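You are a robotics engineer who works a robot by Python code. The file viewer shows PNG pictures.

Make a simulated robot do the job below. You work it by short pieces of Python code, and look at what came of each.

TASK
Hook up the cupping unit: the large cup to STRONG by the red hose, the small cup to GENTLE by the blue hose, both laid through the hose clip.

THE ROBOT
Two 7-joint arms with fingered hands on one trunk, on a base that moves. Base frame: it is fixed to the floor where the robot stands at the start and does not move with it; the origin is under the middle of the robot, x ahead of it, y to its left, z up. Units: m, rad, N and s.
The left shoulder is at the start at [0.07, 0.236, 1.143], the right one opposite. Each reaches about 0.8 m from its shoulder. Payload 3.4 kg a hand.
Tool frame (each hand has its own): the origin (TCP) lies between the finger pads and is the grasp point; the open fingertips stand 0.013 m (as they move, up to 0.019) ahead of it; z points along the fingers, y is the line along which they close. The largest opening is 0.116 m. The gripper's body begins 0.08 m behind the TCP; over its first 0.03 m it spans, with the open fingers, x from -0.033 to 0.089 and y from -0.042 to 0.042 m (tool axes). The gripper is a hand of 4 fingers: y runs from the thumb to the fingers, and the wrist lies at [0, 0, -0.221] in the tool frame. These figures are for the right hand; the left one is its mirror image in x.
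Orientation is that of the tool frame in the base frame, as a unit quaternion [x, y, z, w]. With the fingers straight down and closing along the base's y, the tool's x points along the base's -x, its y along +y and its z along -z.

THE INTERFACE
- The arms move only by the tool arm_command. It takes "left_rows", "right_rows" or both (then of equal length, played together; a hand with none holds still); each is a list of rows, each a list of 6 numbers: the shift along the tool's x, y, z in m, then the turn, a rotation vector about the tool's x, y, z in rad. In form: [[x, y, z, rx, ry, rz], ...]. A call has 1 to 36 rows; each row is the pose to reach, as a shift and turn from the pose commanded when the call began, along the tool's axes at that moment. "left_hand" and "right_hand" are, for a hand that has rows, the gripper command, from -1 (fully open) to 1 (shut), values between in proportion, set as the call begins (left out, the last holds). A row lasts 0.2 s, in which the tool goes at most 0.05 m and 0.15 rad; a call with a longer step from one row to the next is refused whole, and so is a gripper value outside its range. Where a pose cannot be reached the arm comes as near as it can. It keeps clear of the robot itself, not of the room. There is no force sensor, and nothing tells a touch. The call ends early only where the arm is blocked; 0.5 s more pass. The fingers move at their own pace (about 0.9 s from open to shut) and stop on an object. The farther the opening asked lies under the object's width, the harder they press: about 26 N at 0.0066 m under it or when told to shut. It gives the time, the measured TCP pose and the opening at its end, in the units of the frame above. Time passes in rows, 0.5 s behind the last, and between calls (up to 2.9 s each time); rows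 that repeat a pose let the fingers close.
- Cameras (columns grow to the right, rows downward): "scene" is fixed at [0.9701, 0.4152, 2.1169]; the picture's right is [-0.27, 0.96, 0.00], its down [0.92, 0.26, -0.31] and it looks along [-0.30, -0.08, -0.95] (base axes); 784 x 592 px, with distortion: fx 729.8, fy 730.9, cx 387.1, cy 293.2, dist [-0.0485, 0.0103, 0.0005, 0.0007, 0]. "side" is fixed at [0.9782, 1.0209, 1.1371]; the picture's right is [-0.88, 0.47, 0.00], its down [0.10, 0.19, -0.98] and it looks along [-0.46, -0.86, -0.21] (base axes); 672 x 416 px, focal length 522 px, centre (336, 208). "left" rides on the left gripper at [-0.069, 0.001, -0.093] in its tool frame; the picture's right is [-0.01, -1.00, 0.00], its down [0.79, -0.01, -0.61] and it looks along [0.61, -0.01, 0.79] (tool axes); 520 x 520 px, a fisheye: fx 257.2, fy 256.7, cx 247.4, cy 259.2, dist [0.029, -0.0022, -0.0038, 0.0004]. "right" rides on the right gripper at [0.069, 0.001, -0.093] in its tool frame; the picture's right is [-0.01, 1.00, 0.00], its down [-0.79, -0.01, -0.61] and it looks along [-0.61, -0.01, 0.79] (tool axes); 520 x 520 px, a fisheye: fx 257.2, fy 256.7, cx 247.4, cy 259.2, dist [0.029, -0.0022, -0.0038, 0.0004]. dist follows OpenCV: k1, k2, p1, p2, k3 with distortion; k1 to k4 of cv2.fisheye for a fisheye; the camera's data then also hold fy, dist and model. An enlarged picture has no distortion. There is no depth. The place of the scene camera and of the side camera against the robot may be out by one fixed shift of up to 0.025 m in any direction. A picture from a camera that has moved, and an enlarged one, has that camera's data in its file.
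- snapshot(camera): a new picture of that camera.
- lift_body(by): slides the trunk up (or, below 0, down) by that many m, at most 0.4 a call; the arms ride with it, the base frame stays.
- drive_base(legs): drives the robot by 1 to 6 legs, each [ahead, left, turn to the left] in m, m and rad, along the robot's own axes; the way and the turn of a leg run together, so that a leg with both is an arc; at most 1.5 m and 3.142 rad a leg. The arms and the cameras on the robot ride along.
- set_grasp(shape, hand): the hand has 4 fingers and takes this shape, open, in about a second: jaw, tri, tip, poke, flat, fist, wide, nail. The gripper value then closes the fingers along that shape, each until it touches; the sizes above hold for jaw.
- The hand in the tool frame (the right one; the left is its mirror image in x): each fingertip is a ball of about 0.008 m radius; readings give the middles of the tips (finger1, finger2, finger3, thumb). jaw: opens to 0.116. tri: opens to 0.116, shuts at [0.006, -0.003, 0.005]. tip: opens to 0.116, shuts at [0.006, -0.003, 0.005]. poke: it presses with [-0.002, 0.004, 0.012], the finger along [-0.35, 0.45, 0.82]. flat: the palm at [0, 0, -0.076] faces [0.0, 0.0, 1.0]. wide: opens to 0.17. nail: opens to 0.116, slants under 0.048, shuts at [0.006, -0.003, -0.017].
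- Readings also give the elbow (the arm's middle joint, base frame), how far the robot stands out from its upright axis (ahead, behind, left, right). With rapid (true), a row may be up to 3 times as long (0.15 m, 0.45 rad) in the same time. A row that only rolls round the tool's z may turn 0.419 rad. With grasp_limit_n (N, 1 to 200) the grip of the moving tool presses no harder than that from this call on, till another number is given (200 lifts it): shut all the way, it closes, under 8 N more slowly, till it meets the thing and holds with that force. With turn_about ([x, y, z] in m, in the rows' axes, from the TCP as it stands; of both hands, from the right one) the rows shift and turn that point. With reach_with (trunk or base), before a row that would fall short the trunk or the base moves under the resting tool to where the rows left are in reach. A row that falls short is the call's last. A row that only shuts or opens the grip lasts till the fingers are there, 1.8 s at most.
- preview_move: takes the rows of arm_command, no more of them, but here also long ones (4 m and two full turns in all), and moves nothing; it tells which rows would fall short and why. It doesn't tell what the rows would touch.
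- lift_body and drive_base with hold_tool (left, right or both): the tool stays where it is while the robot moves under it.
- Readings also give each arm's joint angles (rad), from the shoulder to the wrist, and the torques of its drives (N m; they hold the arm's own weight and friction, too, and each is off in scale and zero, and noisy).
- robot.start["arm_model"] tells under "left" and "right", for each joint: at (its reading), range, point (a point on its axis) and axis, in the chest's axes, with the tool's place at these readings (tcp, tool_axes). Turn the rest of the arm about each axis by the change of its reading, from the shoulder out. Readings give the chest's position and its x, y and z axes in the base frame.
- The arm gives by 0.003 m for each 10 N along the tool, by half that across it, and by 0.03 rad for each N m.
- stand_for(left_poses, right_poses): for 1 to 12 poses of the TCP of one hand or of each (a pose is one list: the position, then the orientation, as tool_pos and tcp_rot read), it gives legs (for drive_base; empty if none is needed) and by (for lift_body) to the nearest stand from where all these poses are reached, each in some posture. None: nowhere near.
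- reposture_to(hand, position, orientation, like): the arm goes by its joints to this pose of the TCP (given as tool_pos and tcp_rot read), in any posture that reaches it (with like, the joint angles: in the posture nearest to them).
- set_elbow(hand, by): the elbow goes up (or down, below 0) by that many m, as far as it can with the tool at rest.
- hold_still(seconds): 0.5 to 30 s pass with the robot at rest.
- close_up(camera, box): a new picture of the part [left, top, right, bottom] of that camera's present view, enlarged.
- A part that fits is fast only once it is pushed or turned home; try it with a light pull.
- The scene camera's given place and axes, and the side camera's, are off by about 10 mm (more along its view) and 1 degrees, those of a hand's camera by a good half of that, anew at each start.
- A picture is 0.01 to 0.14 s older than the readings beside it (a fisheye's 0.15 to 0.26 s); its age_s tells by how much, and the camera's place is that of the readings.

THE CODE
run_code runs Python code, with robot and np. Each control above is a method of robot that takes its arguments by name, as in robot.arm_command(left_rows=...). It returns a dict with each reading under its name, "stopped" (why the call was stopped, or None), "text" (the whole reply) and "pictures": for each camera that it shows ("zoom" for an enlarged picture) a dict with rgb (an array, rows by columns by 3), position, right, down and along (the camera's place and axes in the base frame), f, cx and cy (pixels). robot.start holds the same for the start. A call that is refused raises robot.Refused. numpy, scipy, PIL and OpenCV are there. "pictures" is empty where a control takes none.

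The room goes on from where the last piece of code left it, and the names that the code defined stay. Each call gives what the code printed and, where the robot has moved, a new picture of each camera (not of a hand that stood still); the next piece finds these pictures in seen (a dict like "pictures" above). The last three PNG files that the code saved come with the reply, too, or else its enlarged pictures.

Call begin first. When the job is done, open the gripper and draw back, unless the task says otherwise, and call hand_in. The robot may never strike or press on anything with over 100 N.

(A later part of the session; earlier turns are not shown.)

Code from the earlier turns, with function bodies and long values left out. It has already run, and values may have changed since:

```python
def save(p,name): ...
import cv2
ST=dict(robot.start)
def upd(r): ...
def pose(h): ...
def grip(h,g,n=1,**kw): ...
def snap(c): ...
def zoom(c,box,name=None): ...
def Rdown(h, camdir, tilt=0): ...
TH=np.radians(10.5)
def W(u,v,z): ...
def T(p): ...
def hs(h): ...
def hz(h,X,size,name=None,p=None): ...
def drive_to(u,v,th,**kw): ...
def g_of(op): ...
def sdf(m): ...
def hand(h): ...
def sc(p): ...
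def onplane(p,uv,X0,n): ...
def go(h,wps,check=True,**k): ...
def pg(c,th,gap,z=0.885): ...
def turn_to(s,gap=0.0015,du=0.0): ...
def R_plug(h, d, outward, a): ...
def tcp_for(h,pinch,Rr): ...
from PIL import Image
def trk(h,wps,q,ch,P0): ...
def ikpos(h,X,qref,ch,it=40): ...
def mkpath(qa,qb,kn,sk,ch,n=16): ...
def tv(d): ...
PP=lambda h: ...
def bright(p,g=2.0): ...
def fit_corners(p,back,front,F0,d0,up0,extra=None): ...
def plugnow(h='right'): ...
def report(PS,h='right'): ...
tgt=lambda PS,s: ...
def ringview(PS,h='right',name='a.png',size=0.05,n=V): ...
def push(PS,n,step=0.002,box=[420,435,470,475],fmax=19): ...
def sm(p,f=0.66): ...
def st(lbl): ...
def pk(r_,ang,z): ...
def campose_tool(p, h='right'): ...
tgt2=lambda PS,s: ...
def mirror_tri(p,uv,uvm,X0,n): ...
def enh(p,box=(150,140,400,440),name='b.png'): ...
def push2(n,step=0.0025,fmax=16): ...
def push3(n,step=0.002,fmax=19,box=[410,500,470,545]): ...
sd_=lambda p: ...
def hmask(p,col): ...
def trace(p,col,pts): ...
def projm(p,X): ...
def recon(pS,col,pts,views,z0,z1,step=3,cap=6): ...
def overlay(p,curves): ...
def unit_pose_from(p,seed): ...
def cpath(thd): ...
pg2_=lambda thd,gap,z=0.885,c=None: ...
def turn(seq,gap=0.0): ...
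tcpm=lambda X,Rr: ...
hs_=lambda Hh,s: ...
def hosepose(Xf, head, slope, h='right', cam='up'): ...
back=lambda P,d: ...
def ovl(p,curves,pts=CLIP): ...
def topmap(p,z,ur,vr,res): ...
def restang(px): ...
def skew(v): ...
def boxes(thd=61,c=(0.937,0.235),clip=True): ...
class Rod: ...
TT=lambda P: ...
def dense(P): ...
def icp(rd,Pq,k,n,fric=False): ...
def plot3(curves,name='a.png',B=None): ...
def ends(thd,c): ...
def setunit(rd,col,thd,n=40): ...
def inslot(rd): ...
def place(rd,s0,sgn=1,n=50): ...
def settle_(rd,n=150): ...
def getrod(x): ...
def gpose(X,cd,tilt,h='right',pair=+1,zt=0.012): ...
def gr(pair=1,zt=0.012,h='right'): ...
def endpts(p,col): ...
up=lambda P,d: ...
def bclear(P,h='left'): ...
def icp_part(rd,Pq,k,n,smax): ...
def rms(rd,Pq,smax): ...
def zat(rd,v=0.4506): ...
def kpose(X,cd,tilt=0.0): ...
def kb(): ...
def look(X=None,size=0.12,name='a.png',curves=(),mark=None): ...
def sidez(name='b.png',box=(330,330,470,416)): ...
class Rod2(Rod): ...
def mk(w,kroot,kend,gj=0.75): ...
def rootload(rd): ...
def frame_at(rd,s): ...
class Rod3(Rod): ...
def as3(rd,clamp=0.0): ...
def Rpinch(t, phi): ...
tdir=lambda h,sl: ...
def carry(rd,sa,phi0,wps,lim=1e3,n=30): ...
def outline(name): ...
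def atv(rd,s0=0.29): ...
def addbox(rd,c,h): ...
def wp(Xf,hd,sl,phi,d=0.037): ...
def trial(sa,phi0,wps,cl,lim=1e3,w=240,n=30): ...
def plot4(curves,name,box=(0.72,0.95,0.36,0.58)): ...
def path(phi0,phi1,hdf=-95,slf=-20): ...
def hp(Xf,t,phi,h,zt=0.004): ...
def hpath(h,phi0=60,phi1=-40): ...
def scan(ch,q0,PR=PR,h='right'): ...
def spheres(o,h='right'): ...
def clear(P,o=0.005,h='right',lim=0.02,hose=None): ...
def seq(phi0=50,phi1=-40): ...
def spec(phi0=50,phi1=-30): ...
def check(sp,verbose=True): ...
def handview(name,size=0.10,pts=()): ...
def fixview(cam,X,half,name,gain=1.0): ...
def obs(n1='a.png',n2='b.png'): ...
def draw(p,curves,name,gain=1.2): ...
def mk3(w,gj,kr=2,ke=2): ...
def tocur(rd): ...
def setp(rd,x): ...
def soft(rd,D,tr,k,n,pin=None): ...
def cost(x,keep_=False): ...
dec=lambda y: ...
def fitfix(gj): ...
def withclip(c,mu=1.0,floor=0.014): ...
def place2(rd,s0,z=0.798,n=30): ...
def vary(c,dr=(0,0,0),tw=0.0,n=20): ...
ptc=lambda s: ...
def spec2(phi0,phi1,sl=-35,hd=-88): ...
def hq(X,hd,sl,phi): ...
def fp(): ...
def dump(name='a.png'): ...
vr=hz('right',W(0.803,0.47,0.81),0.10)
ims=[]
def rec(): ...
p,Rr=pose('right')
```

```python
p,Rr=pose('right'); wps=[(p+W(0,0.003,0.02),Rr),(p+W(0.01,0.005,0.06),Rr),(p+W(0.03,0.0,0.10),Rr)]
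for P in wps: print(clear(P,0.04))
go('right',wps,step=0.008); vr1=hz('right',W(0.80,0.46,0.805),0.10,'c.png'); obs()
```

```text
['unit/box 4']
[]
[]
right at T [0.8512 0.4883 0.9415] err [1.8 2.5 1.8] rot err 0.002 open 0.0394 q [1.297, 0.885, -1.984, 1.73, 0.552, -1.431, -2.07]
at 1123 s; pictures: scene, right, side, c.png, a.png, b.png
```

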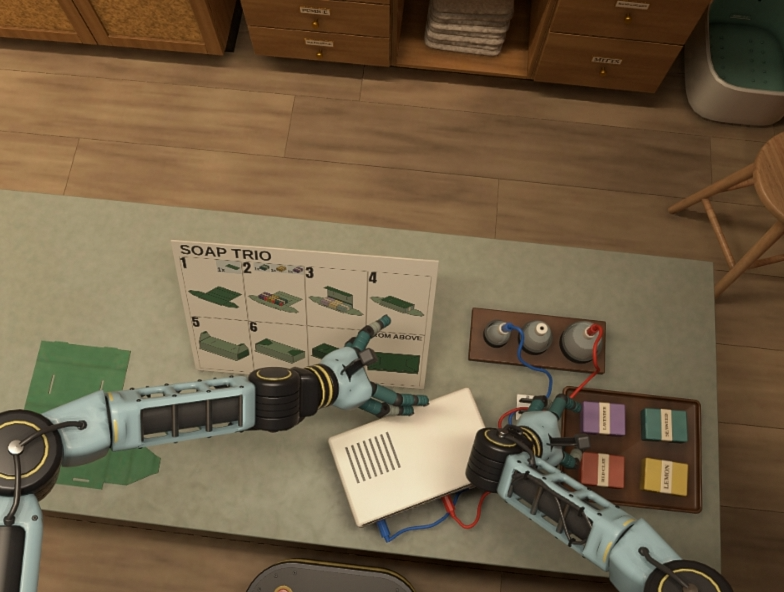

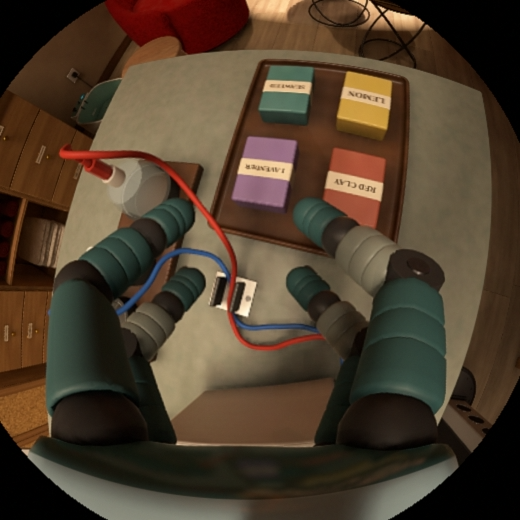

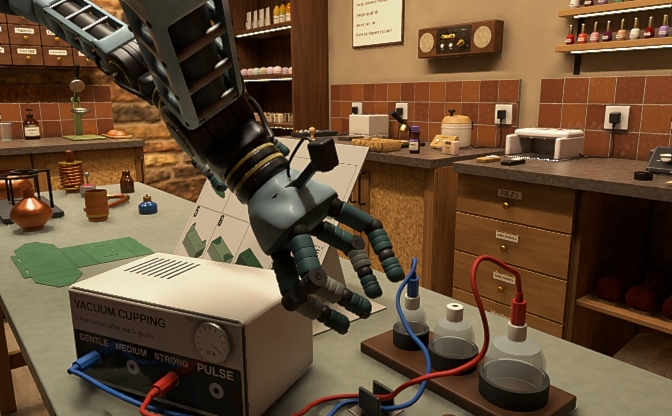

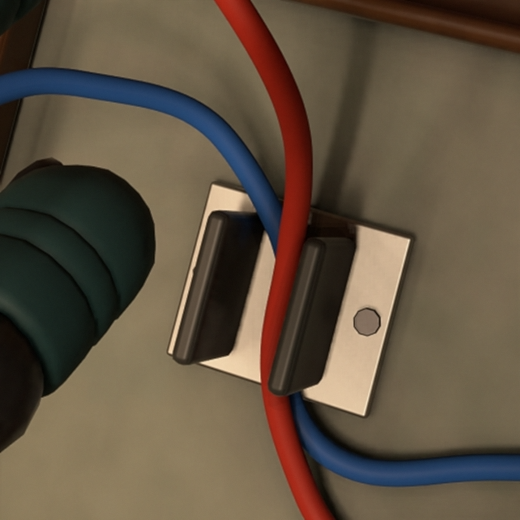

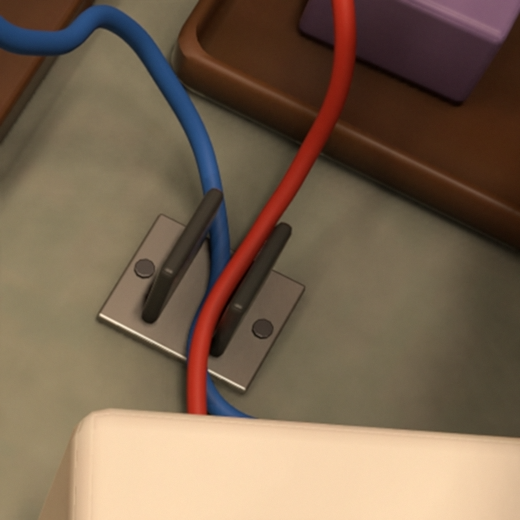

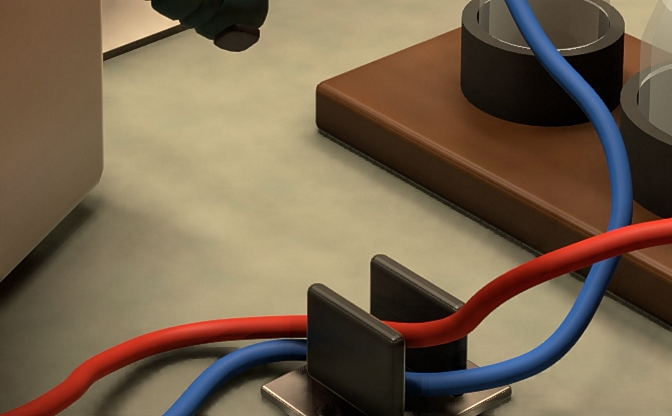

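```python
def sidecrop():
    p=sd_(zoom('side',[325,362,425,416])); return p
b0=sidecrop(); upd(robot.hold_still(seconds=30)); b1=sidecrop()
Image.fromarray(np.clip(np.concatenate([np.asarray(b0['rgb']),np.asarray(b1['rgb'])],0)*1.5,0,255).astype('uint8')).save('a.png')
for b in (b0,b1):
    m=hmask(b,'red'); print([round(np.where(m[:,x])[0].mean(),1) if m[:,x].any() else None for x in (100,200,380,420,460,520,600)])
```

```text
[np.float64(282.5), np.float64(276.0), np.float64(284.5), np.float64(280.0), np.float64(254.5), np.float64(209.5), np.float64(177.5)]
[np.float64(282.5), np.float64(276.0), np.float64(284.5), np.float64(280.5), np.float64(254.5), np.float64(209.5), np.float64(177.5)]
at 1153 s; pictures: scene, side, a.png
```

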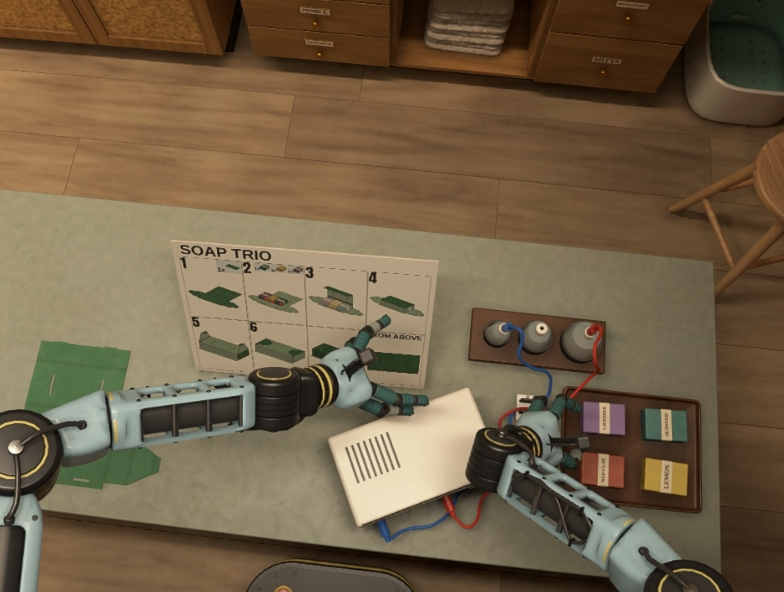

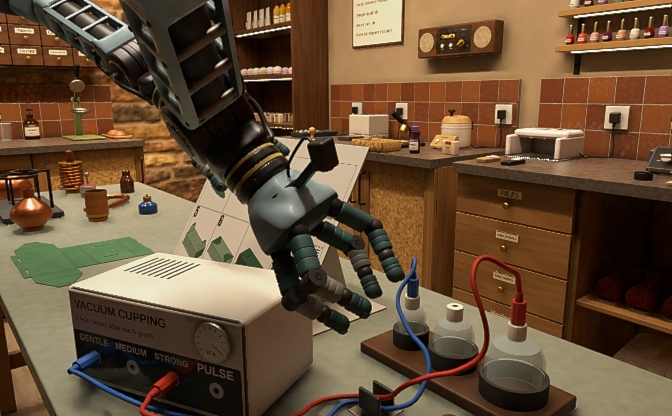

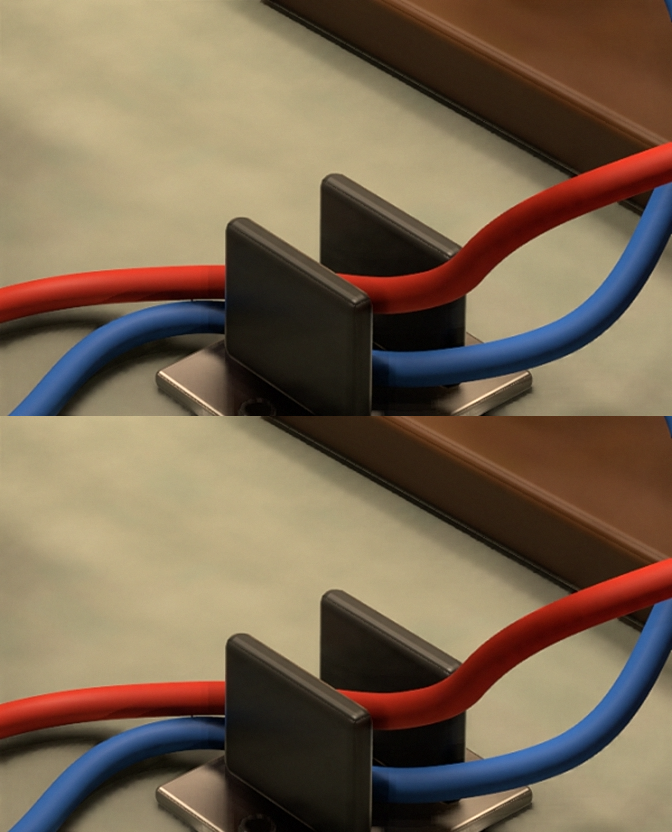

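```python
vr1=hz('right',W(0.79,0.48,0.82),0.16)
go('right',[(W(0.95,0.50,1.0),Rdown('right',TH+np.radians(225),-0.1)),(W(1.05,0.50,1.0),Rdown('right',TH+np.radians(210),0.0))])
upd(robot.set_grasp(shape='poke',hand='right')); hand('right')
pS=sc(zoom('scene',[400,290,720,560],'a.png')); pSd=sd_(zoom('side',[280,240,580,416])); vl=hz('left',W(0.80,0.47,0.82),0.22)
HR=recon(pS,'red',[(478,165),(420,235),(380,258),(310,258),(262,280),(258,310)],[pSd,pSd,vr1,vl],0.88,0.79,step=2); HRt=np.array([T(x) for x in HR])
HB=recon(pS,'blue',[(300,140),(365,185),(345,243)],[pSd,pSd,vr1,vl],0.885,0.795,step=2); HBt2=np.array([T(x) for x in HB])
for i in range(0,len(HR),2): print(i//2,HRt[i])
save(ovl(pSd,[HR,HB]),'b.png')
```

```text
right at T [1.0494 0.497  0.9961] err [-0.6 -3.  -3.9] rot err 0.004 open 0.0394 q [1.204, 1.752, -1.672, 2.276, 1.306, -1.182, -1.525]
right T [1.05   0.4956 0.996 ] open 0.0 tips [[18.4, 11.9, -16.5], [-18.8, 11.5, -17.0], [-18.6, -12.4, -17.2], [1.7, 1.9, 6.0]] tq [4.65, 3.15, 4.98, 0.62, 0.04, -0.01, -0.11]
0 [0.7347 0.5535 0.8889]
1 [0.7388 0.5492 0.8968]
2 [0.7436 0.5458 0.8929]
3 [0.7454 0.5453 0.8831]
4 [0.7483 0.5428 0.8739]
5 [0.7537 0.5381 0.8672]
6 [0.7604 0.5324 0.8625]
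7 [0.7674 0.5265 0.8585]
8 [0.7749 0.5203 0.8562]
9 [0.7837 0.5161 0.8562]
10 [0.7864 0.5113 0.8524]
11 [0.7928 0.5048 0.8483]
12 [0.799  0.4985 0.8436]
13 [0.8036 0.4921 0.8375]
14 [0.8054 0.4859 0.83  ]
15 [0.806  0.4789 0.823 ]
16 [0.806  0.4706 0.8175]
17 [0.8063 0.4611 0.8145]
18 [0.8048 0.4556 0.8065]
19 [0.8046 0.4462 0.8039]
20 [0.8046 0.4367 0.8014]
21 [0.8063 0.4278 0.7973]
22 [0.8096 0.419  0.7939]
23 [0.8147 0.411  0.7908]
24 [0.8211 0.4038 0.7886]
25 [0.83   0.3994 0.7873]
26 [0.8398 0.3992 0.7881]
27 [0.8494 0.4013 0.7887]
at 1159 s; pictures: scene, right, side, a.png, b.png
```

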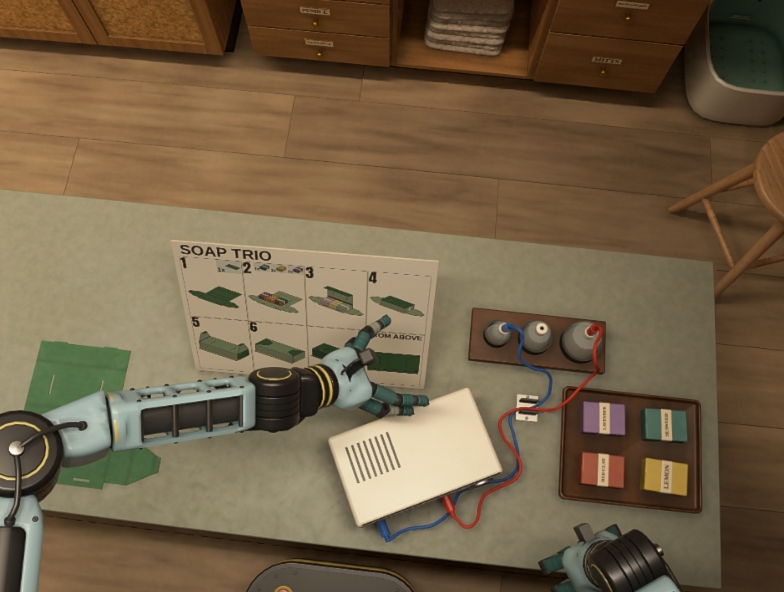

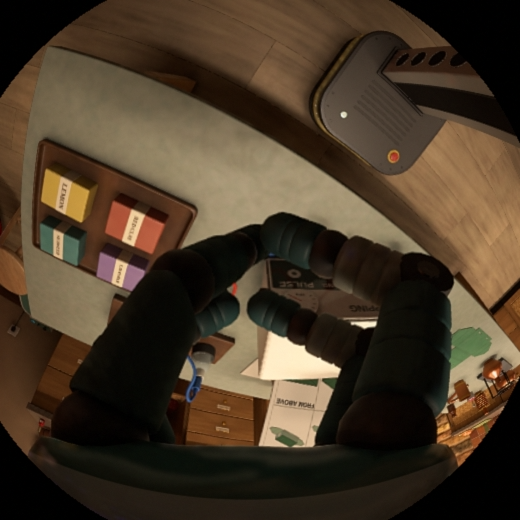

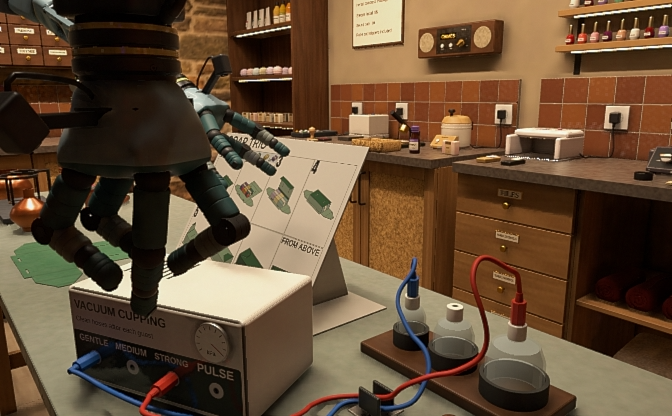

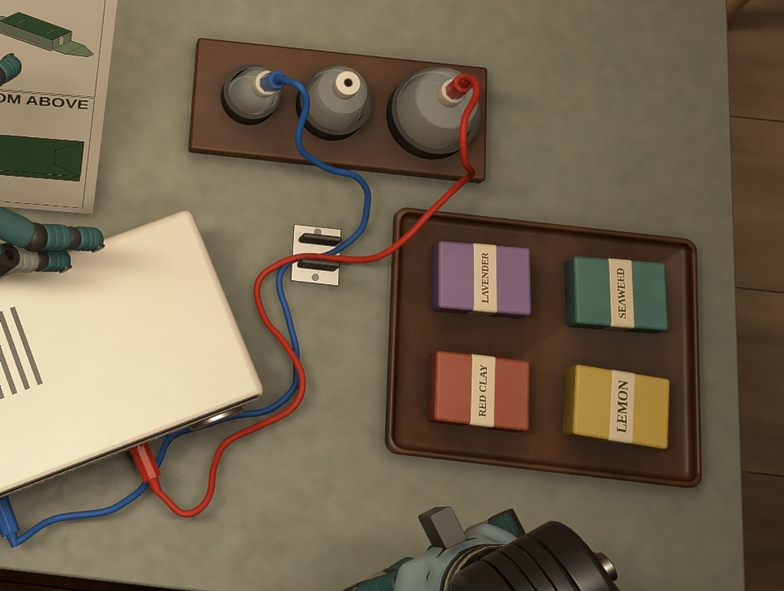

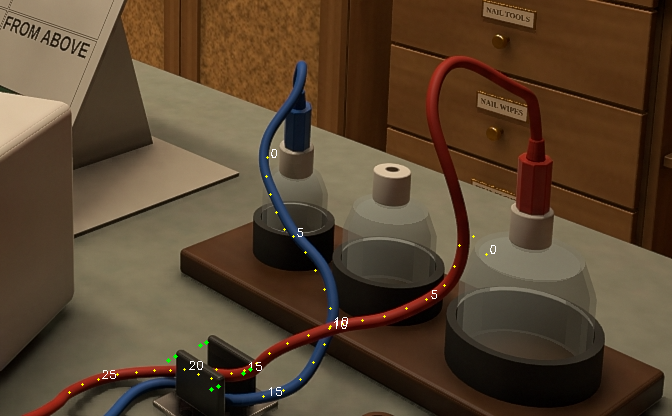

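```python
PK=np.array([0.002,0.002,0.0055])
def pspheres():
    S=[]
    for x,sg in ((0.019,1),(-0.019,1),(-0.019,-1)):
        tip=np.array([x,sg*0.012,-0.018]); kn=np.array([x,sg*0.055,-0.046]); b=np.array([x,sg*0.03,-0.08])
        for f in (0,0.25,0.5,0.75): S.append((tip+(kn-tip)*f,0.0085,'other'))
        for f in (0,0.5,1): S.append((kn+(b-kn)*f,0.011,'knuck'))
    kn=np.array([0.022,-0.032,-0.037]); b=np.array([0.019,-0.03,-0.08])
    for f in (0.3,0.5,0.75): S.append((PK+(kn-PK)*f,0.0085,'poke'))
    for f in (0,0.5,1): S.append((kn+(b-kn)*f,0.011,'pknuck'))
    return S+[s for s in spheres_(0.0) if s[2] in('body','wrist','cam','box')]
spheres_=spheres; HRc=HRt[6:]-[0,0,0.004]; HBc=HBt2-[0,0,0.003]
spheres=lambda o,h='right': pspheres()
for cd in (190,210,225,240):
    print(cd,clear(kpose(W(0.803,0.480,0.834),cd),hose={'red':HRc,'blue':HBc}),clear(kpose(W(0.809,0.483,0.808),cd),hose={'blue':HBc}))
go('right',[(W(0.93,0.49,0.99),Rdown('right',TH+np.radians(210),0)),kpose(W(0.82,0.48,0.93),210),kpose(W(0.803,0.480,0.875),210)])
go('right',[kpose(W(0.803,0.480,0.848),210)],step=0.006); print(T(kb())); obs(); vr=hz('right',W(0.803,0.475,0.82),0.10,'c.png')
```

```text
190 ['red/poke 1'] ['wallN/other 14', 'wallF/other 20', 'tray/poke 20']
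210 ['red/poke -1'] ['wallN/other 15', 'wallF/other 17', 'tray/poke 20', 'soap/poke 20', 'blue/other 19']
225 ['red/poke -1'] ['wallN/other 16', 'wallF/other 15', 'tray/poke 20', 'blue/other 20']
240 ['red/poke -0'] ['wallN/other 15', 'wallF/other 14', 'blue/other 19']
right at T [0.7968 0.4837 0.8823] err [-3.5  3.   1.8] rot err 0.004 open 0.0 q [1.152, 0.695, -1.639, 0.855, 1.539, -1.105, -1.92]
right at T [0.803  0.4824 0.855 ] err [2.7 1.7 1.5] rot err 0.008 open 0.0 q [1.093, 0.656, -1.627, 0.791, 1.538, -1.047, -1.937]
[0.8057 0.4817 0.8495]
at 1164 s; pictures: scene, right, side, a.png, b.png, c.png
```

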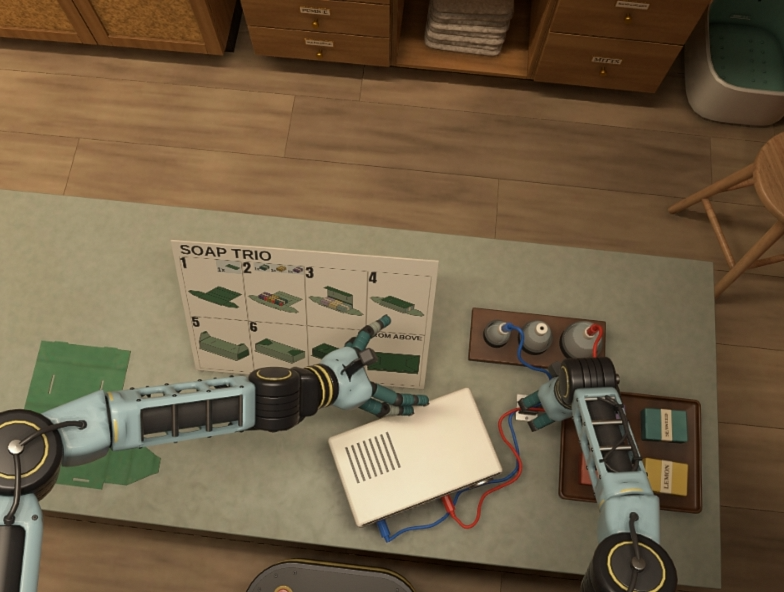

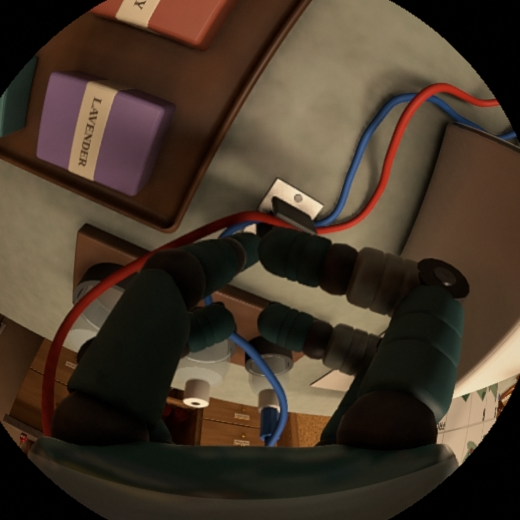

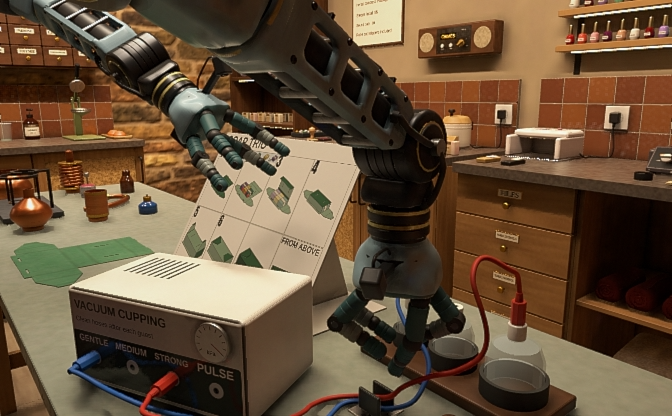

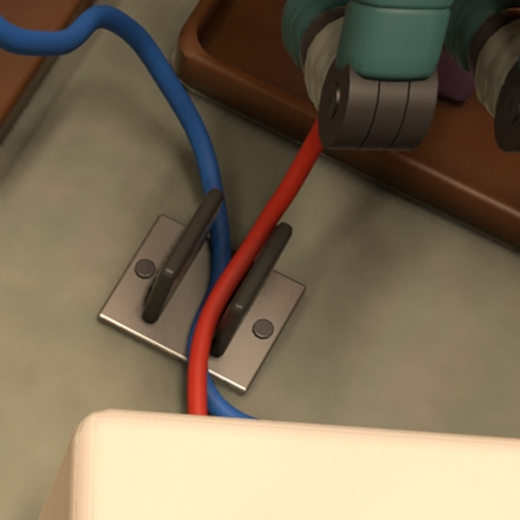

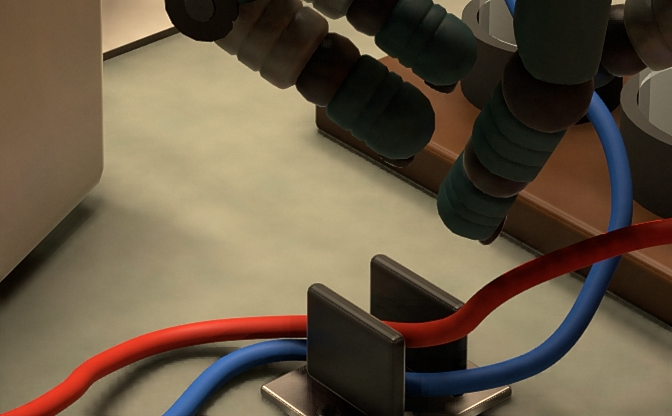

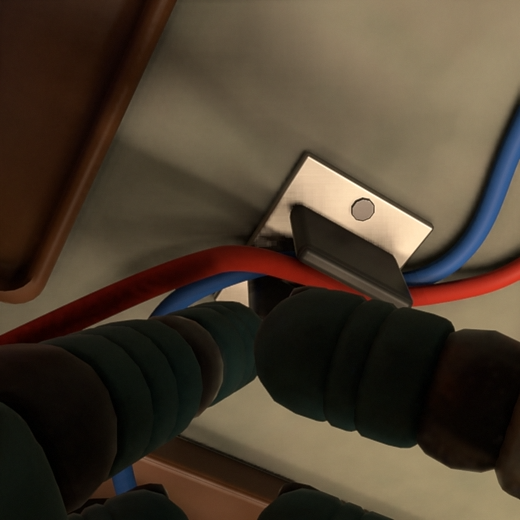

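```python
ims=[]
def rec():
    a=np.asarray(hz('right',W(0.803,0.47,0.808),0.09)['rgb']); a=cv2.resize(np.clip(a*1.5,0,255).astype('uint8'),(310,310)); p=sd_(zoom('side',[330,346,445,416])); b=np.clip(np.asarray(p['rgb'])*1.5,0,255).astype('uint8'); b=cv2.resize(b,(500,310)); ims.append(np.concatenate([a,b],1))
for X in ((0.804,0.481,0.830),(0.805,0.483,0.818),(0.808,0.484,0.808)):
    go('right',[kpose(W(*X),210)],step=0.003); print(T(kb())); rec()
dump()
```

```text
right at T [0.7989 0.4805 0.8344] err [-2.3 -1.3 -1.1] rot err 0.007 open 0.0 q [1.051, 0.545, -1.6, 0.597, 1.566, -1.037, -2.042]
[0.8017 0.4797 0.8289]
right at T [0.8031 0.4836 0.8243] err [ 0.8 -0.1  0.8] rot err 0.007 open 0.0 q [1.026, 0.532, -1.587, 0.559, 1.573, -1.011, -2.065]
[0.8058 0.4829 0.8188]
right at T [0.8068 0.4844 0.8131] err [ 1.5 -0.3 -0.4] rot err 0.007 open 0.0 q [1.005, 0.503, -1.581, 0.508, 1.571, -0.993, -2.084]
[0.8095 0.4837 0.8076]
at 1168 s; pictures: scene, right, side, a.png
```

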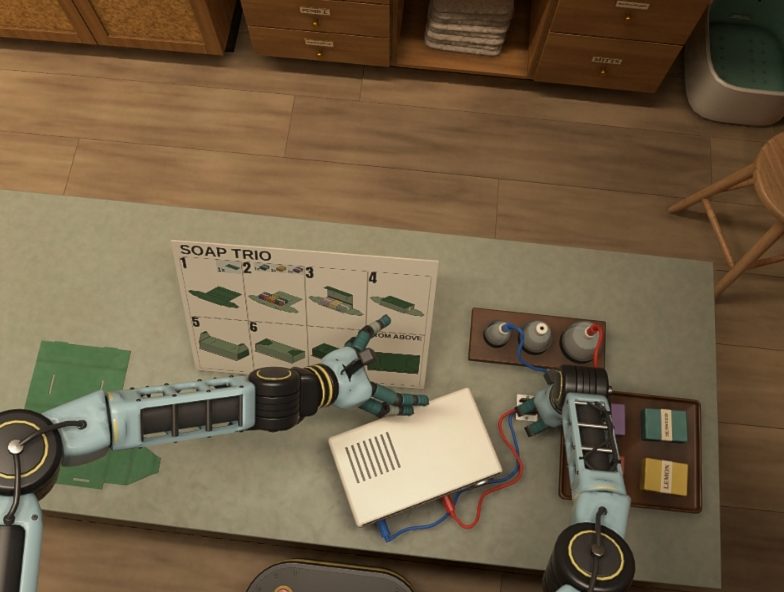

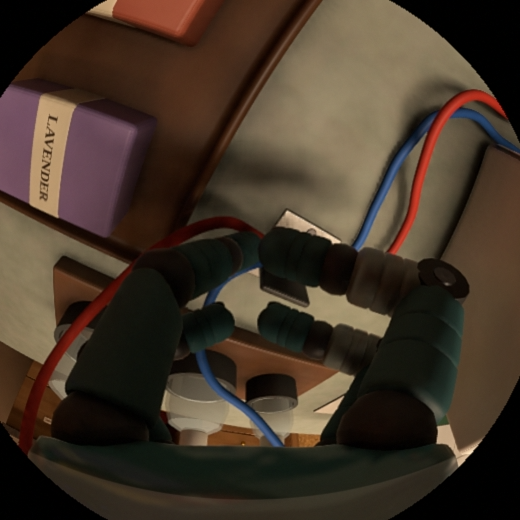

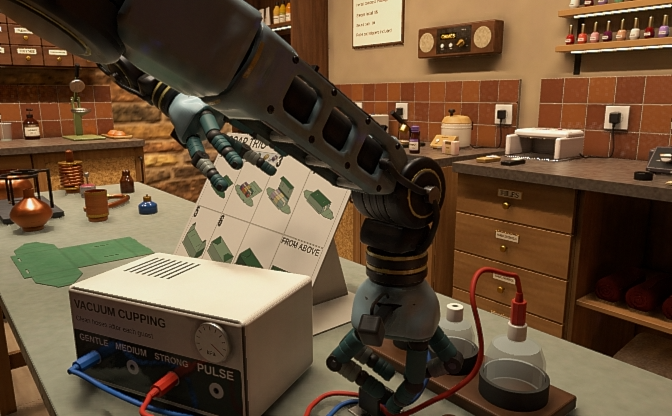

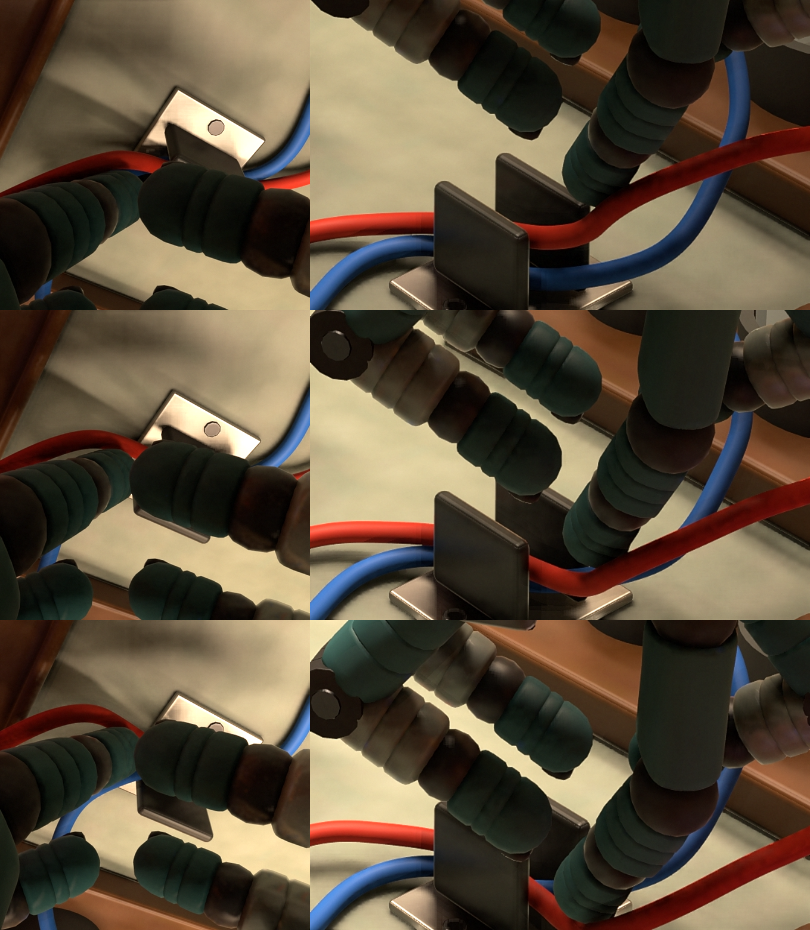

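```python
ims=[]
for X in ((0.803,0.483,0.812),(0.796,0.482,0.818),(0.791,0.480,0.828),(0.790,0.478,0.85)):
    go('right',[kpose(W(*X),210)],step=0.002); print(T(kb())); rec()
dump()
```

```text
right at T [0.7984 0.4836 0.8165] err [-1.9 -0.1 -1. ] rot err 0.01 open 0.0 q [1.011, 0.386, -1.55, 0.291, 1.604, -1.021, -2.21]
[0.8012 0.4829 0.811 ]
right at T [0.7936 0.4834 0.8228] err [ 0.3  0.6 -0.7] rot err 0.007 open 0.0 q [1.026, 0.386, -1.56, 0.295, 1.614, -1.026, -2.21]
[0.7963 0.4827 0.8173]
right at T [0.7905 0.4808 0.835 ] err [2.2 0.1 1.5] rot err 0.004 open 0.0 q [1.072, 0.454, -1.663, 0.431, 1.676, -1.03, -2.128]
[0.7932 0.48   0.8295]
right at T [0.7862 0.4771 0.8553] err [-1.1 -1.6 -0.2] rot err 0.005 open 0.0 q [1.119, 0.541, -1.674, 0.597, 1.637, -1.058, -2.037]
[0.7889 0.4764 0.8498]
at 1177 s; pictures: scene, right, side, a.png
```

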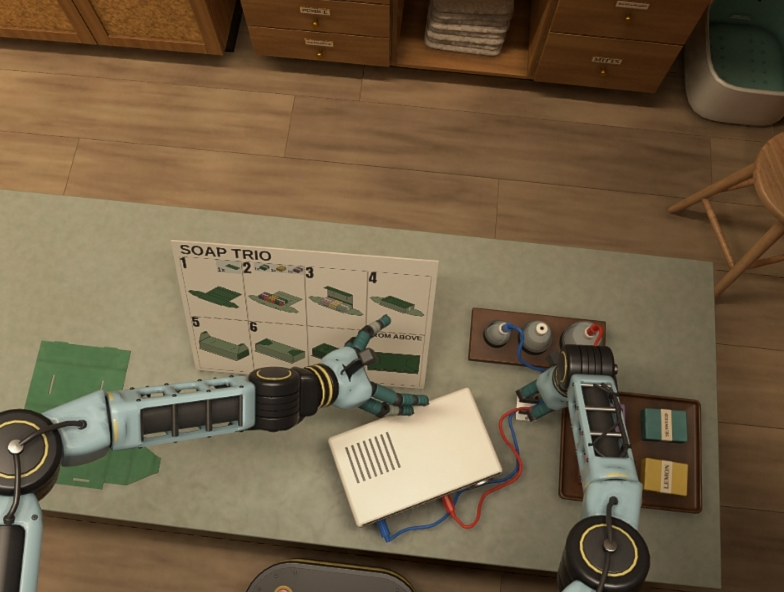

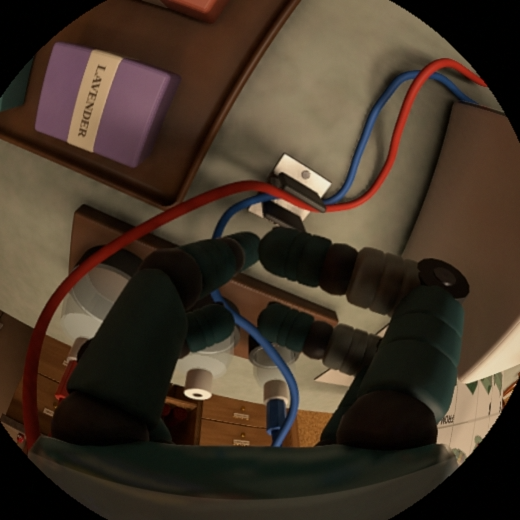

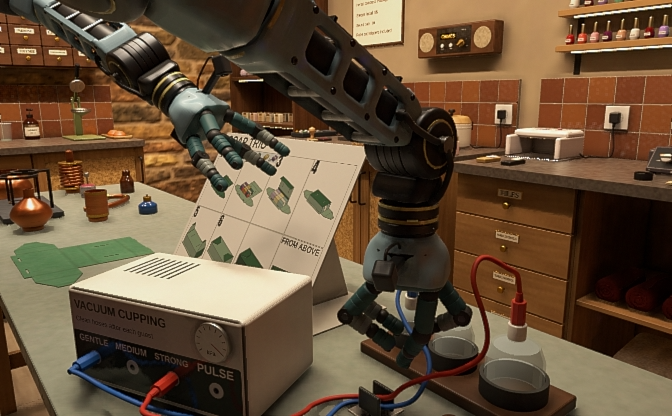

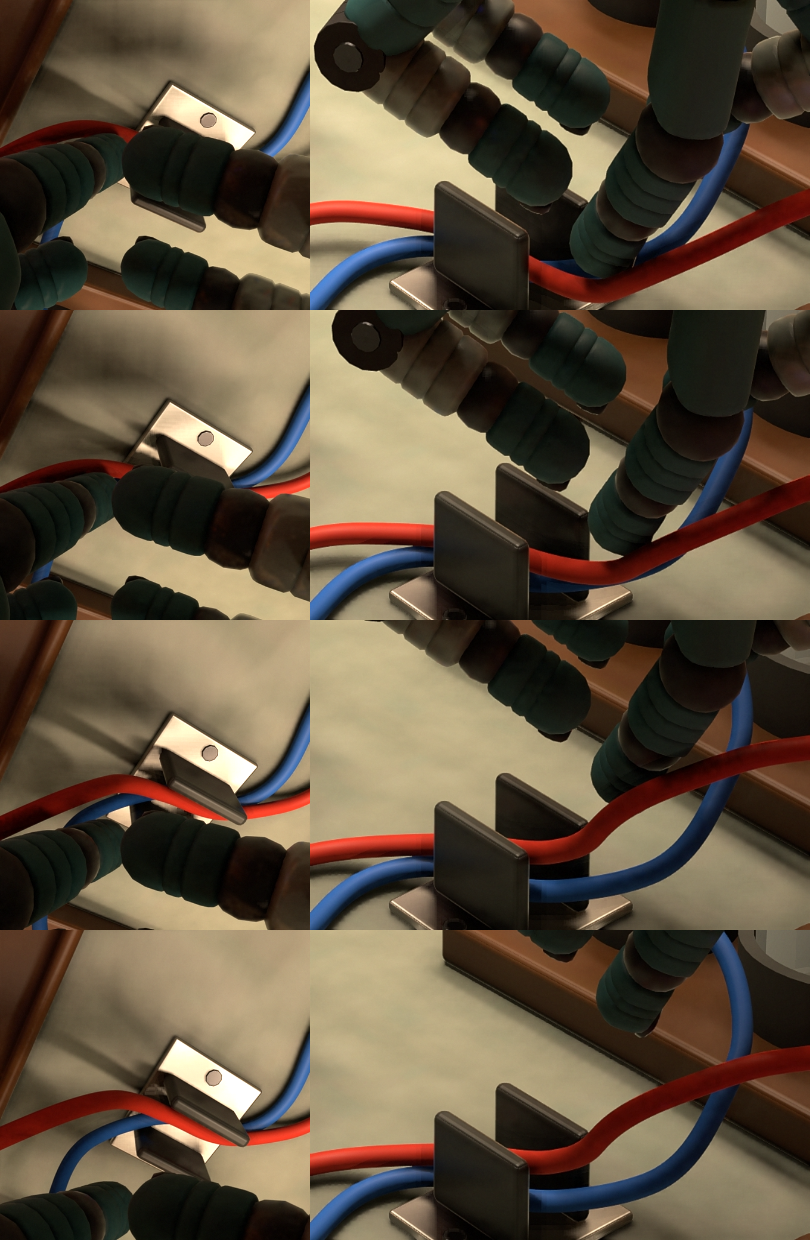

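```python
spheres=spheres_
go('right',[kpose(W(0.80,0.476,0.89),210),kpose(W(0.86,0.47,0.97),210),(W(0.97,0.47,1.02),Rdown('right',TH+np.radians(200),0))],step=0.02)
upd(robot.set_grasp(shape='jaw',hand='right')); grip('right',-1.0,grasp_limit_n=200)
go('left',[(W(0.92,0.02,1.08),pose('left')[1])])
go('right',[(W(1.07,0.36,1.0),Rdown('right',TH+np.radians(200),0.15))])
vp=hz('right',W(1.0,0.275,0.825),0.17,'a.png')
pS=sc(zoom('scene',[300,280,720,580],'b.png')); pSd=sd_(zoom('side',[40,220,600,416],'c.png'))
```

```text
right at T [0.9673 0.4724 1.0203] err [-2.7  2.4  0.3] rot err 0.006 open 0.0 q [1.339, 1.47, -1.637, 2.075, 1.4, -1.323, -1.295]
left at T [0.9174 0.0196 1.0831] err [-2.6 -0.4  3.1] rot err 0.003 open 0.1159 q [1.73, 1.189, -2.201, 2.278, -2.143, 0.276, -1.241]
Traceback (most recent call last):
  File "code287", line 5, in <module>
    go('right',[(W(1.07,0.36,1.0),Rdown('right',TH+np.radians(200),0.15))])
    ~~^^^^^^^^^^^^^^^^^^^^^^^^^^^^^^^^^^^^^^^^^^^^^^^^^^^^^^^^^^^^^^^^^^^^^
  File "code89", line 7, in go
    if 'every row is in reach' not in t: raise RuntimeError(t.split('\n')[0])
                                         ^^^^^^^^^^^^^^^^^^^^^^^^^^^^^^^^^^^^
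RuntimeError: right hand would fall short: row 2 (row 2: joint 4 at its end (1 is at the shoulder); short by 0.026 m and 0.035 rad; the last pose is in reach with the trunk moved by 0.05 m; with reach_with the robot looks for a place from which the rows are in reach)
at 1185 s; pictures: scene, right, left, side
```

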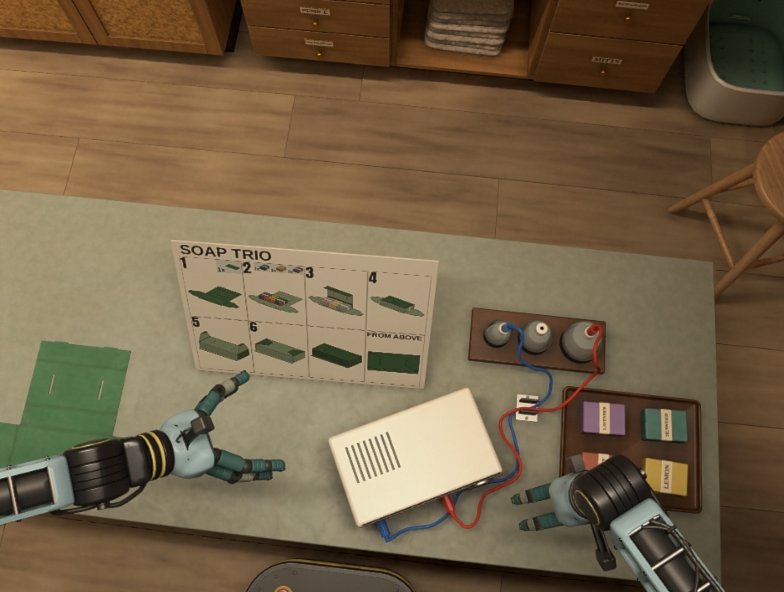

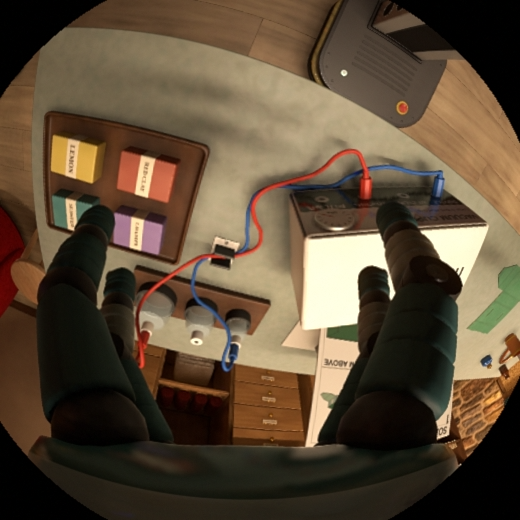

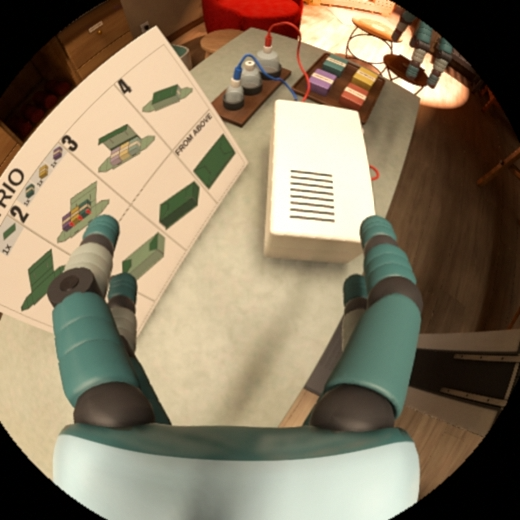

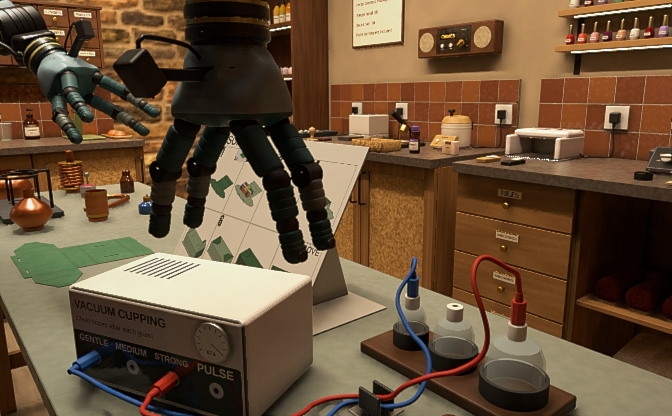

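```python
drive_to(1.46,0.05,np.pi); hand('right'); hand('left')
vp=hz('right',W(0.995,0.265,0.825),0.20); a=np.clip(np.asarray(vp['rgb'])*1.3,0,255).astype('uint8'); Image.fromarray(a).save('a.png')
p=zoom('side',[60,330,250,416]); Image.fromarray(np.clip(np.asarray(p['rgb'])*1.5,0,255).astype('uint8')).save('b.png')
p=zoom('side',[370,245,590,416]); Image.fromarray(np.clip(np.asarray(p['rgb'])*1.4,0,255).astype('uint8')).save('c.png')
```

```text
base T [1.4628 0.0477] heading -3.1393 chest z 1.3432 out [0.508, 0.263, 0.551, 0.57]
right T [1.0735 0.4071 1.0202] open 0.116 tips [[18.4, 65.5, 3.7], [-18.9, 67.4, 4.8], [-19.7, -65.8, 4.8], [18.1, -66.8, 5.1]] tq [7.57, 2.25, 5.94, 0.35, -0.03, -0.02, -0.05]
left T [ 1.0267 -0.0446  1.0818] open 0.1159 tips [[-19.1, 65.9, 4.6], [19.0, 66.3, 5.2], [18.7, -65.6, 4.0], [-17.7, -65.8, 4.9]] tq [11.42, -0.49, 5.54, 0.63, 0.08, -0.45, 0.05]
at 1187 s; pictures: scene, right, left, side, a.png, b.png, c.png
```

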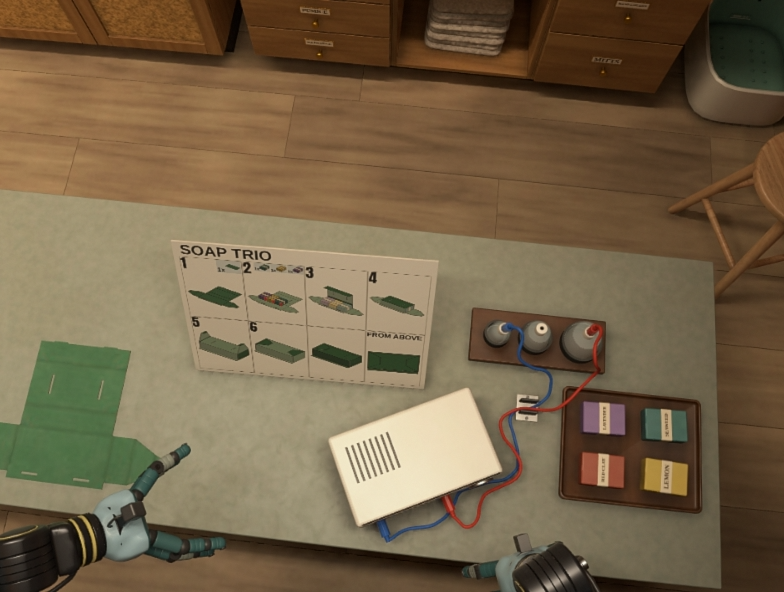

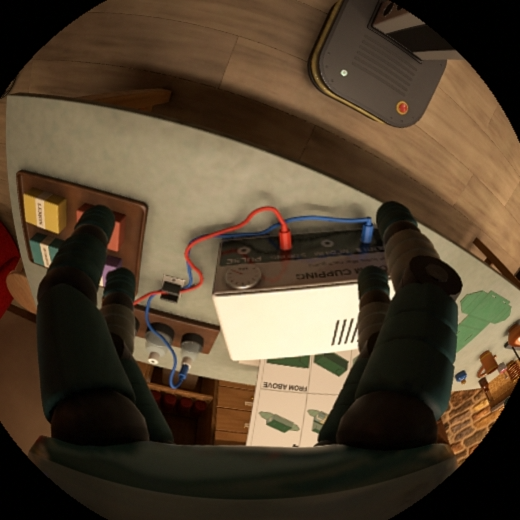

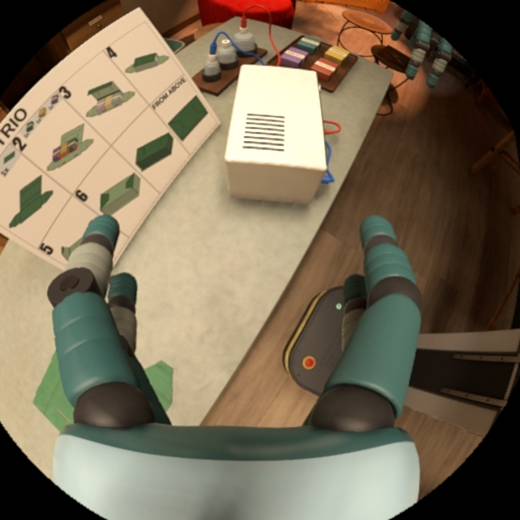

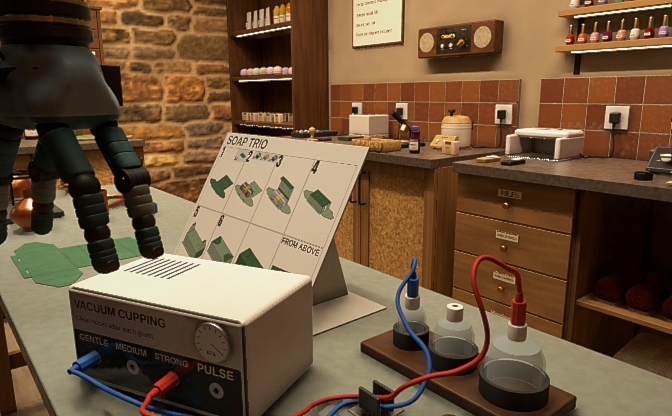

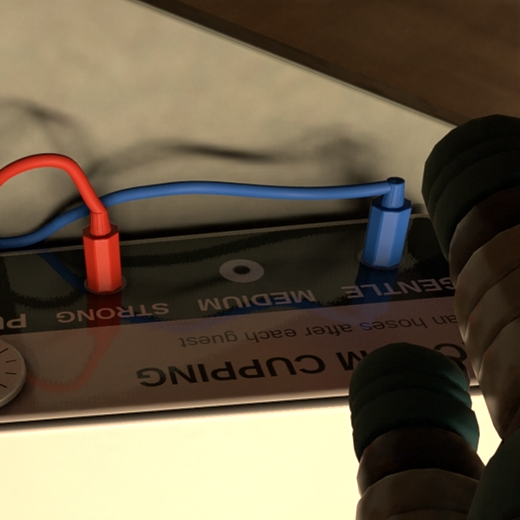

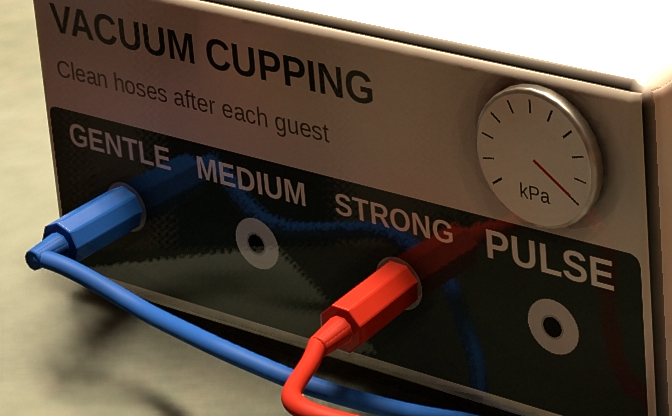

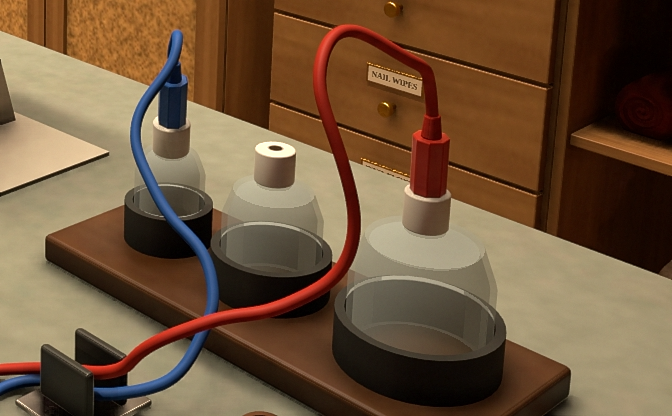

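```python
upd(robot.hold_still(seconds=30))
b2=sidecrop(); m=hmask(b2,'red'); print([round(np.where(m[:,x])[0].mean(),1) if m[:,x].any() else None for x in (100,200,380,420,460,520,600)])
Image.fromarray(np.clip(np.asarray(b2['rgb'])*1.5,0,255).astype('uint8')).save('a.png')
pU=sc(zoom('scene',[300,360,520,570])); print(unit_pose_from(pU,(400,250)))
now=np.asarray(snap('scene')['rgb']).astype(float); st=np.asarray(robot.start['pictures']['scene']['rgb']).astype(float)
Image.fromarray(((now+st)/2).astype('uint8')).resize((1176,888),Image.LANCZOS).save('b.png')
zoom('scene',[480,365,580,445],'c.png')
```

```text
[np.float64(285.5), np.float64(279.5), np.float64(288.5), np.float64(285.0), np.float64(264.5), np.float64(217.5), np.float64(180.5)]
((916.6486206054688, 247.81048583984375), (146.94705200195312, 247.46400451660156), 25.995845794677734)
at 1217 s; pictures: scene, side, a.png, b.png, c.png
```

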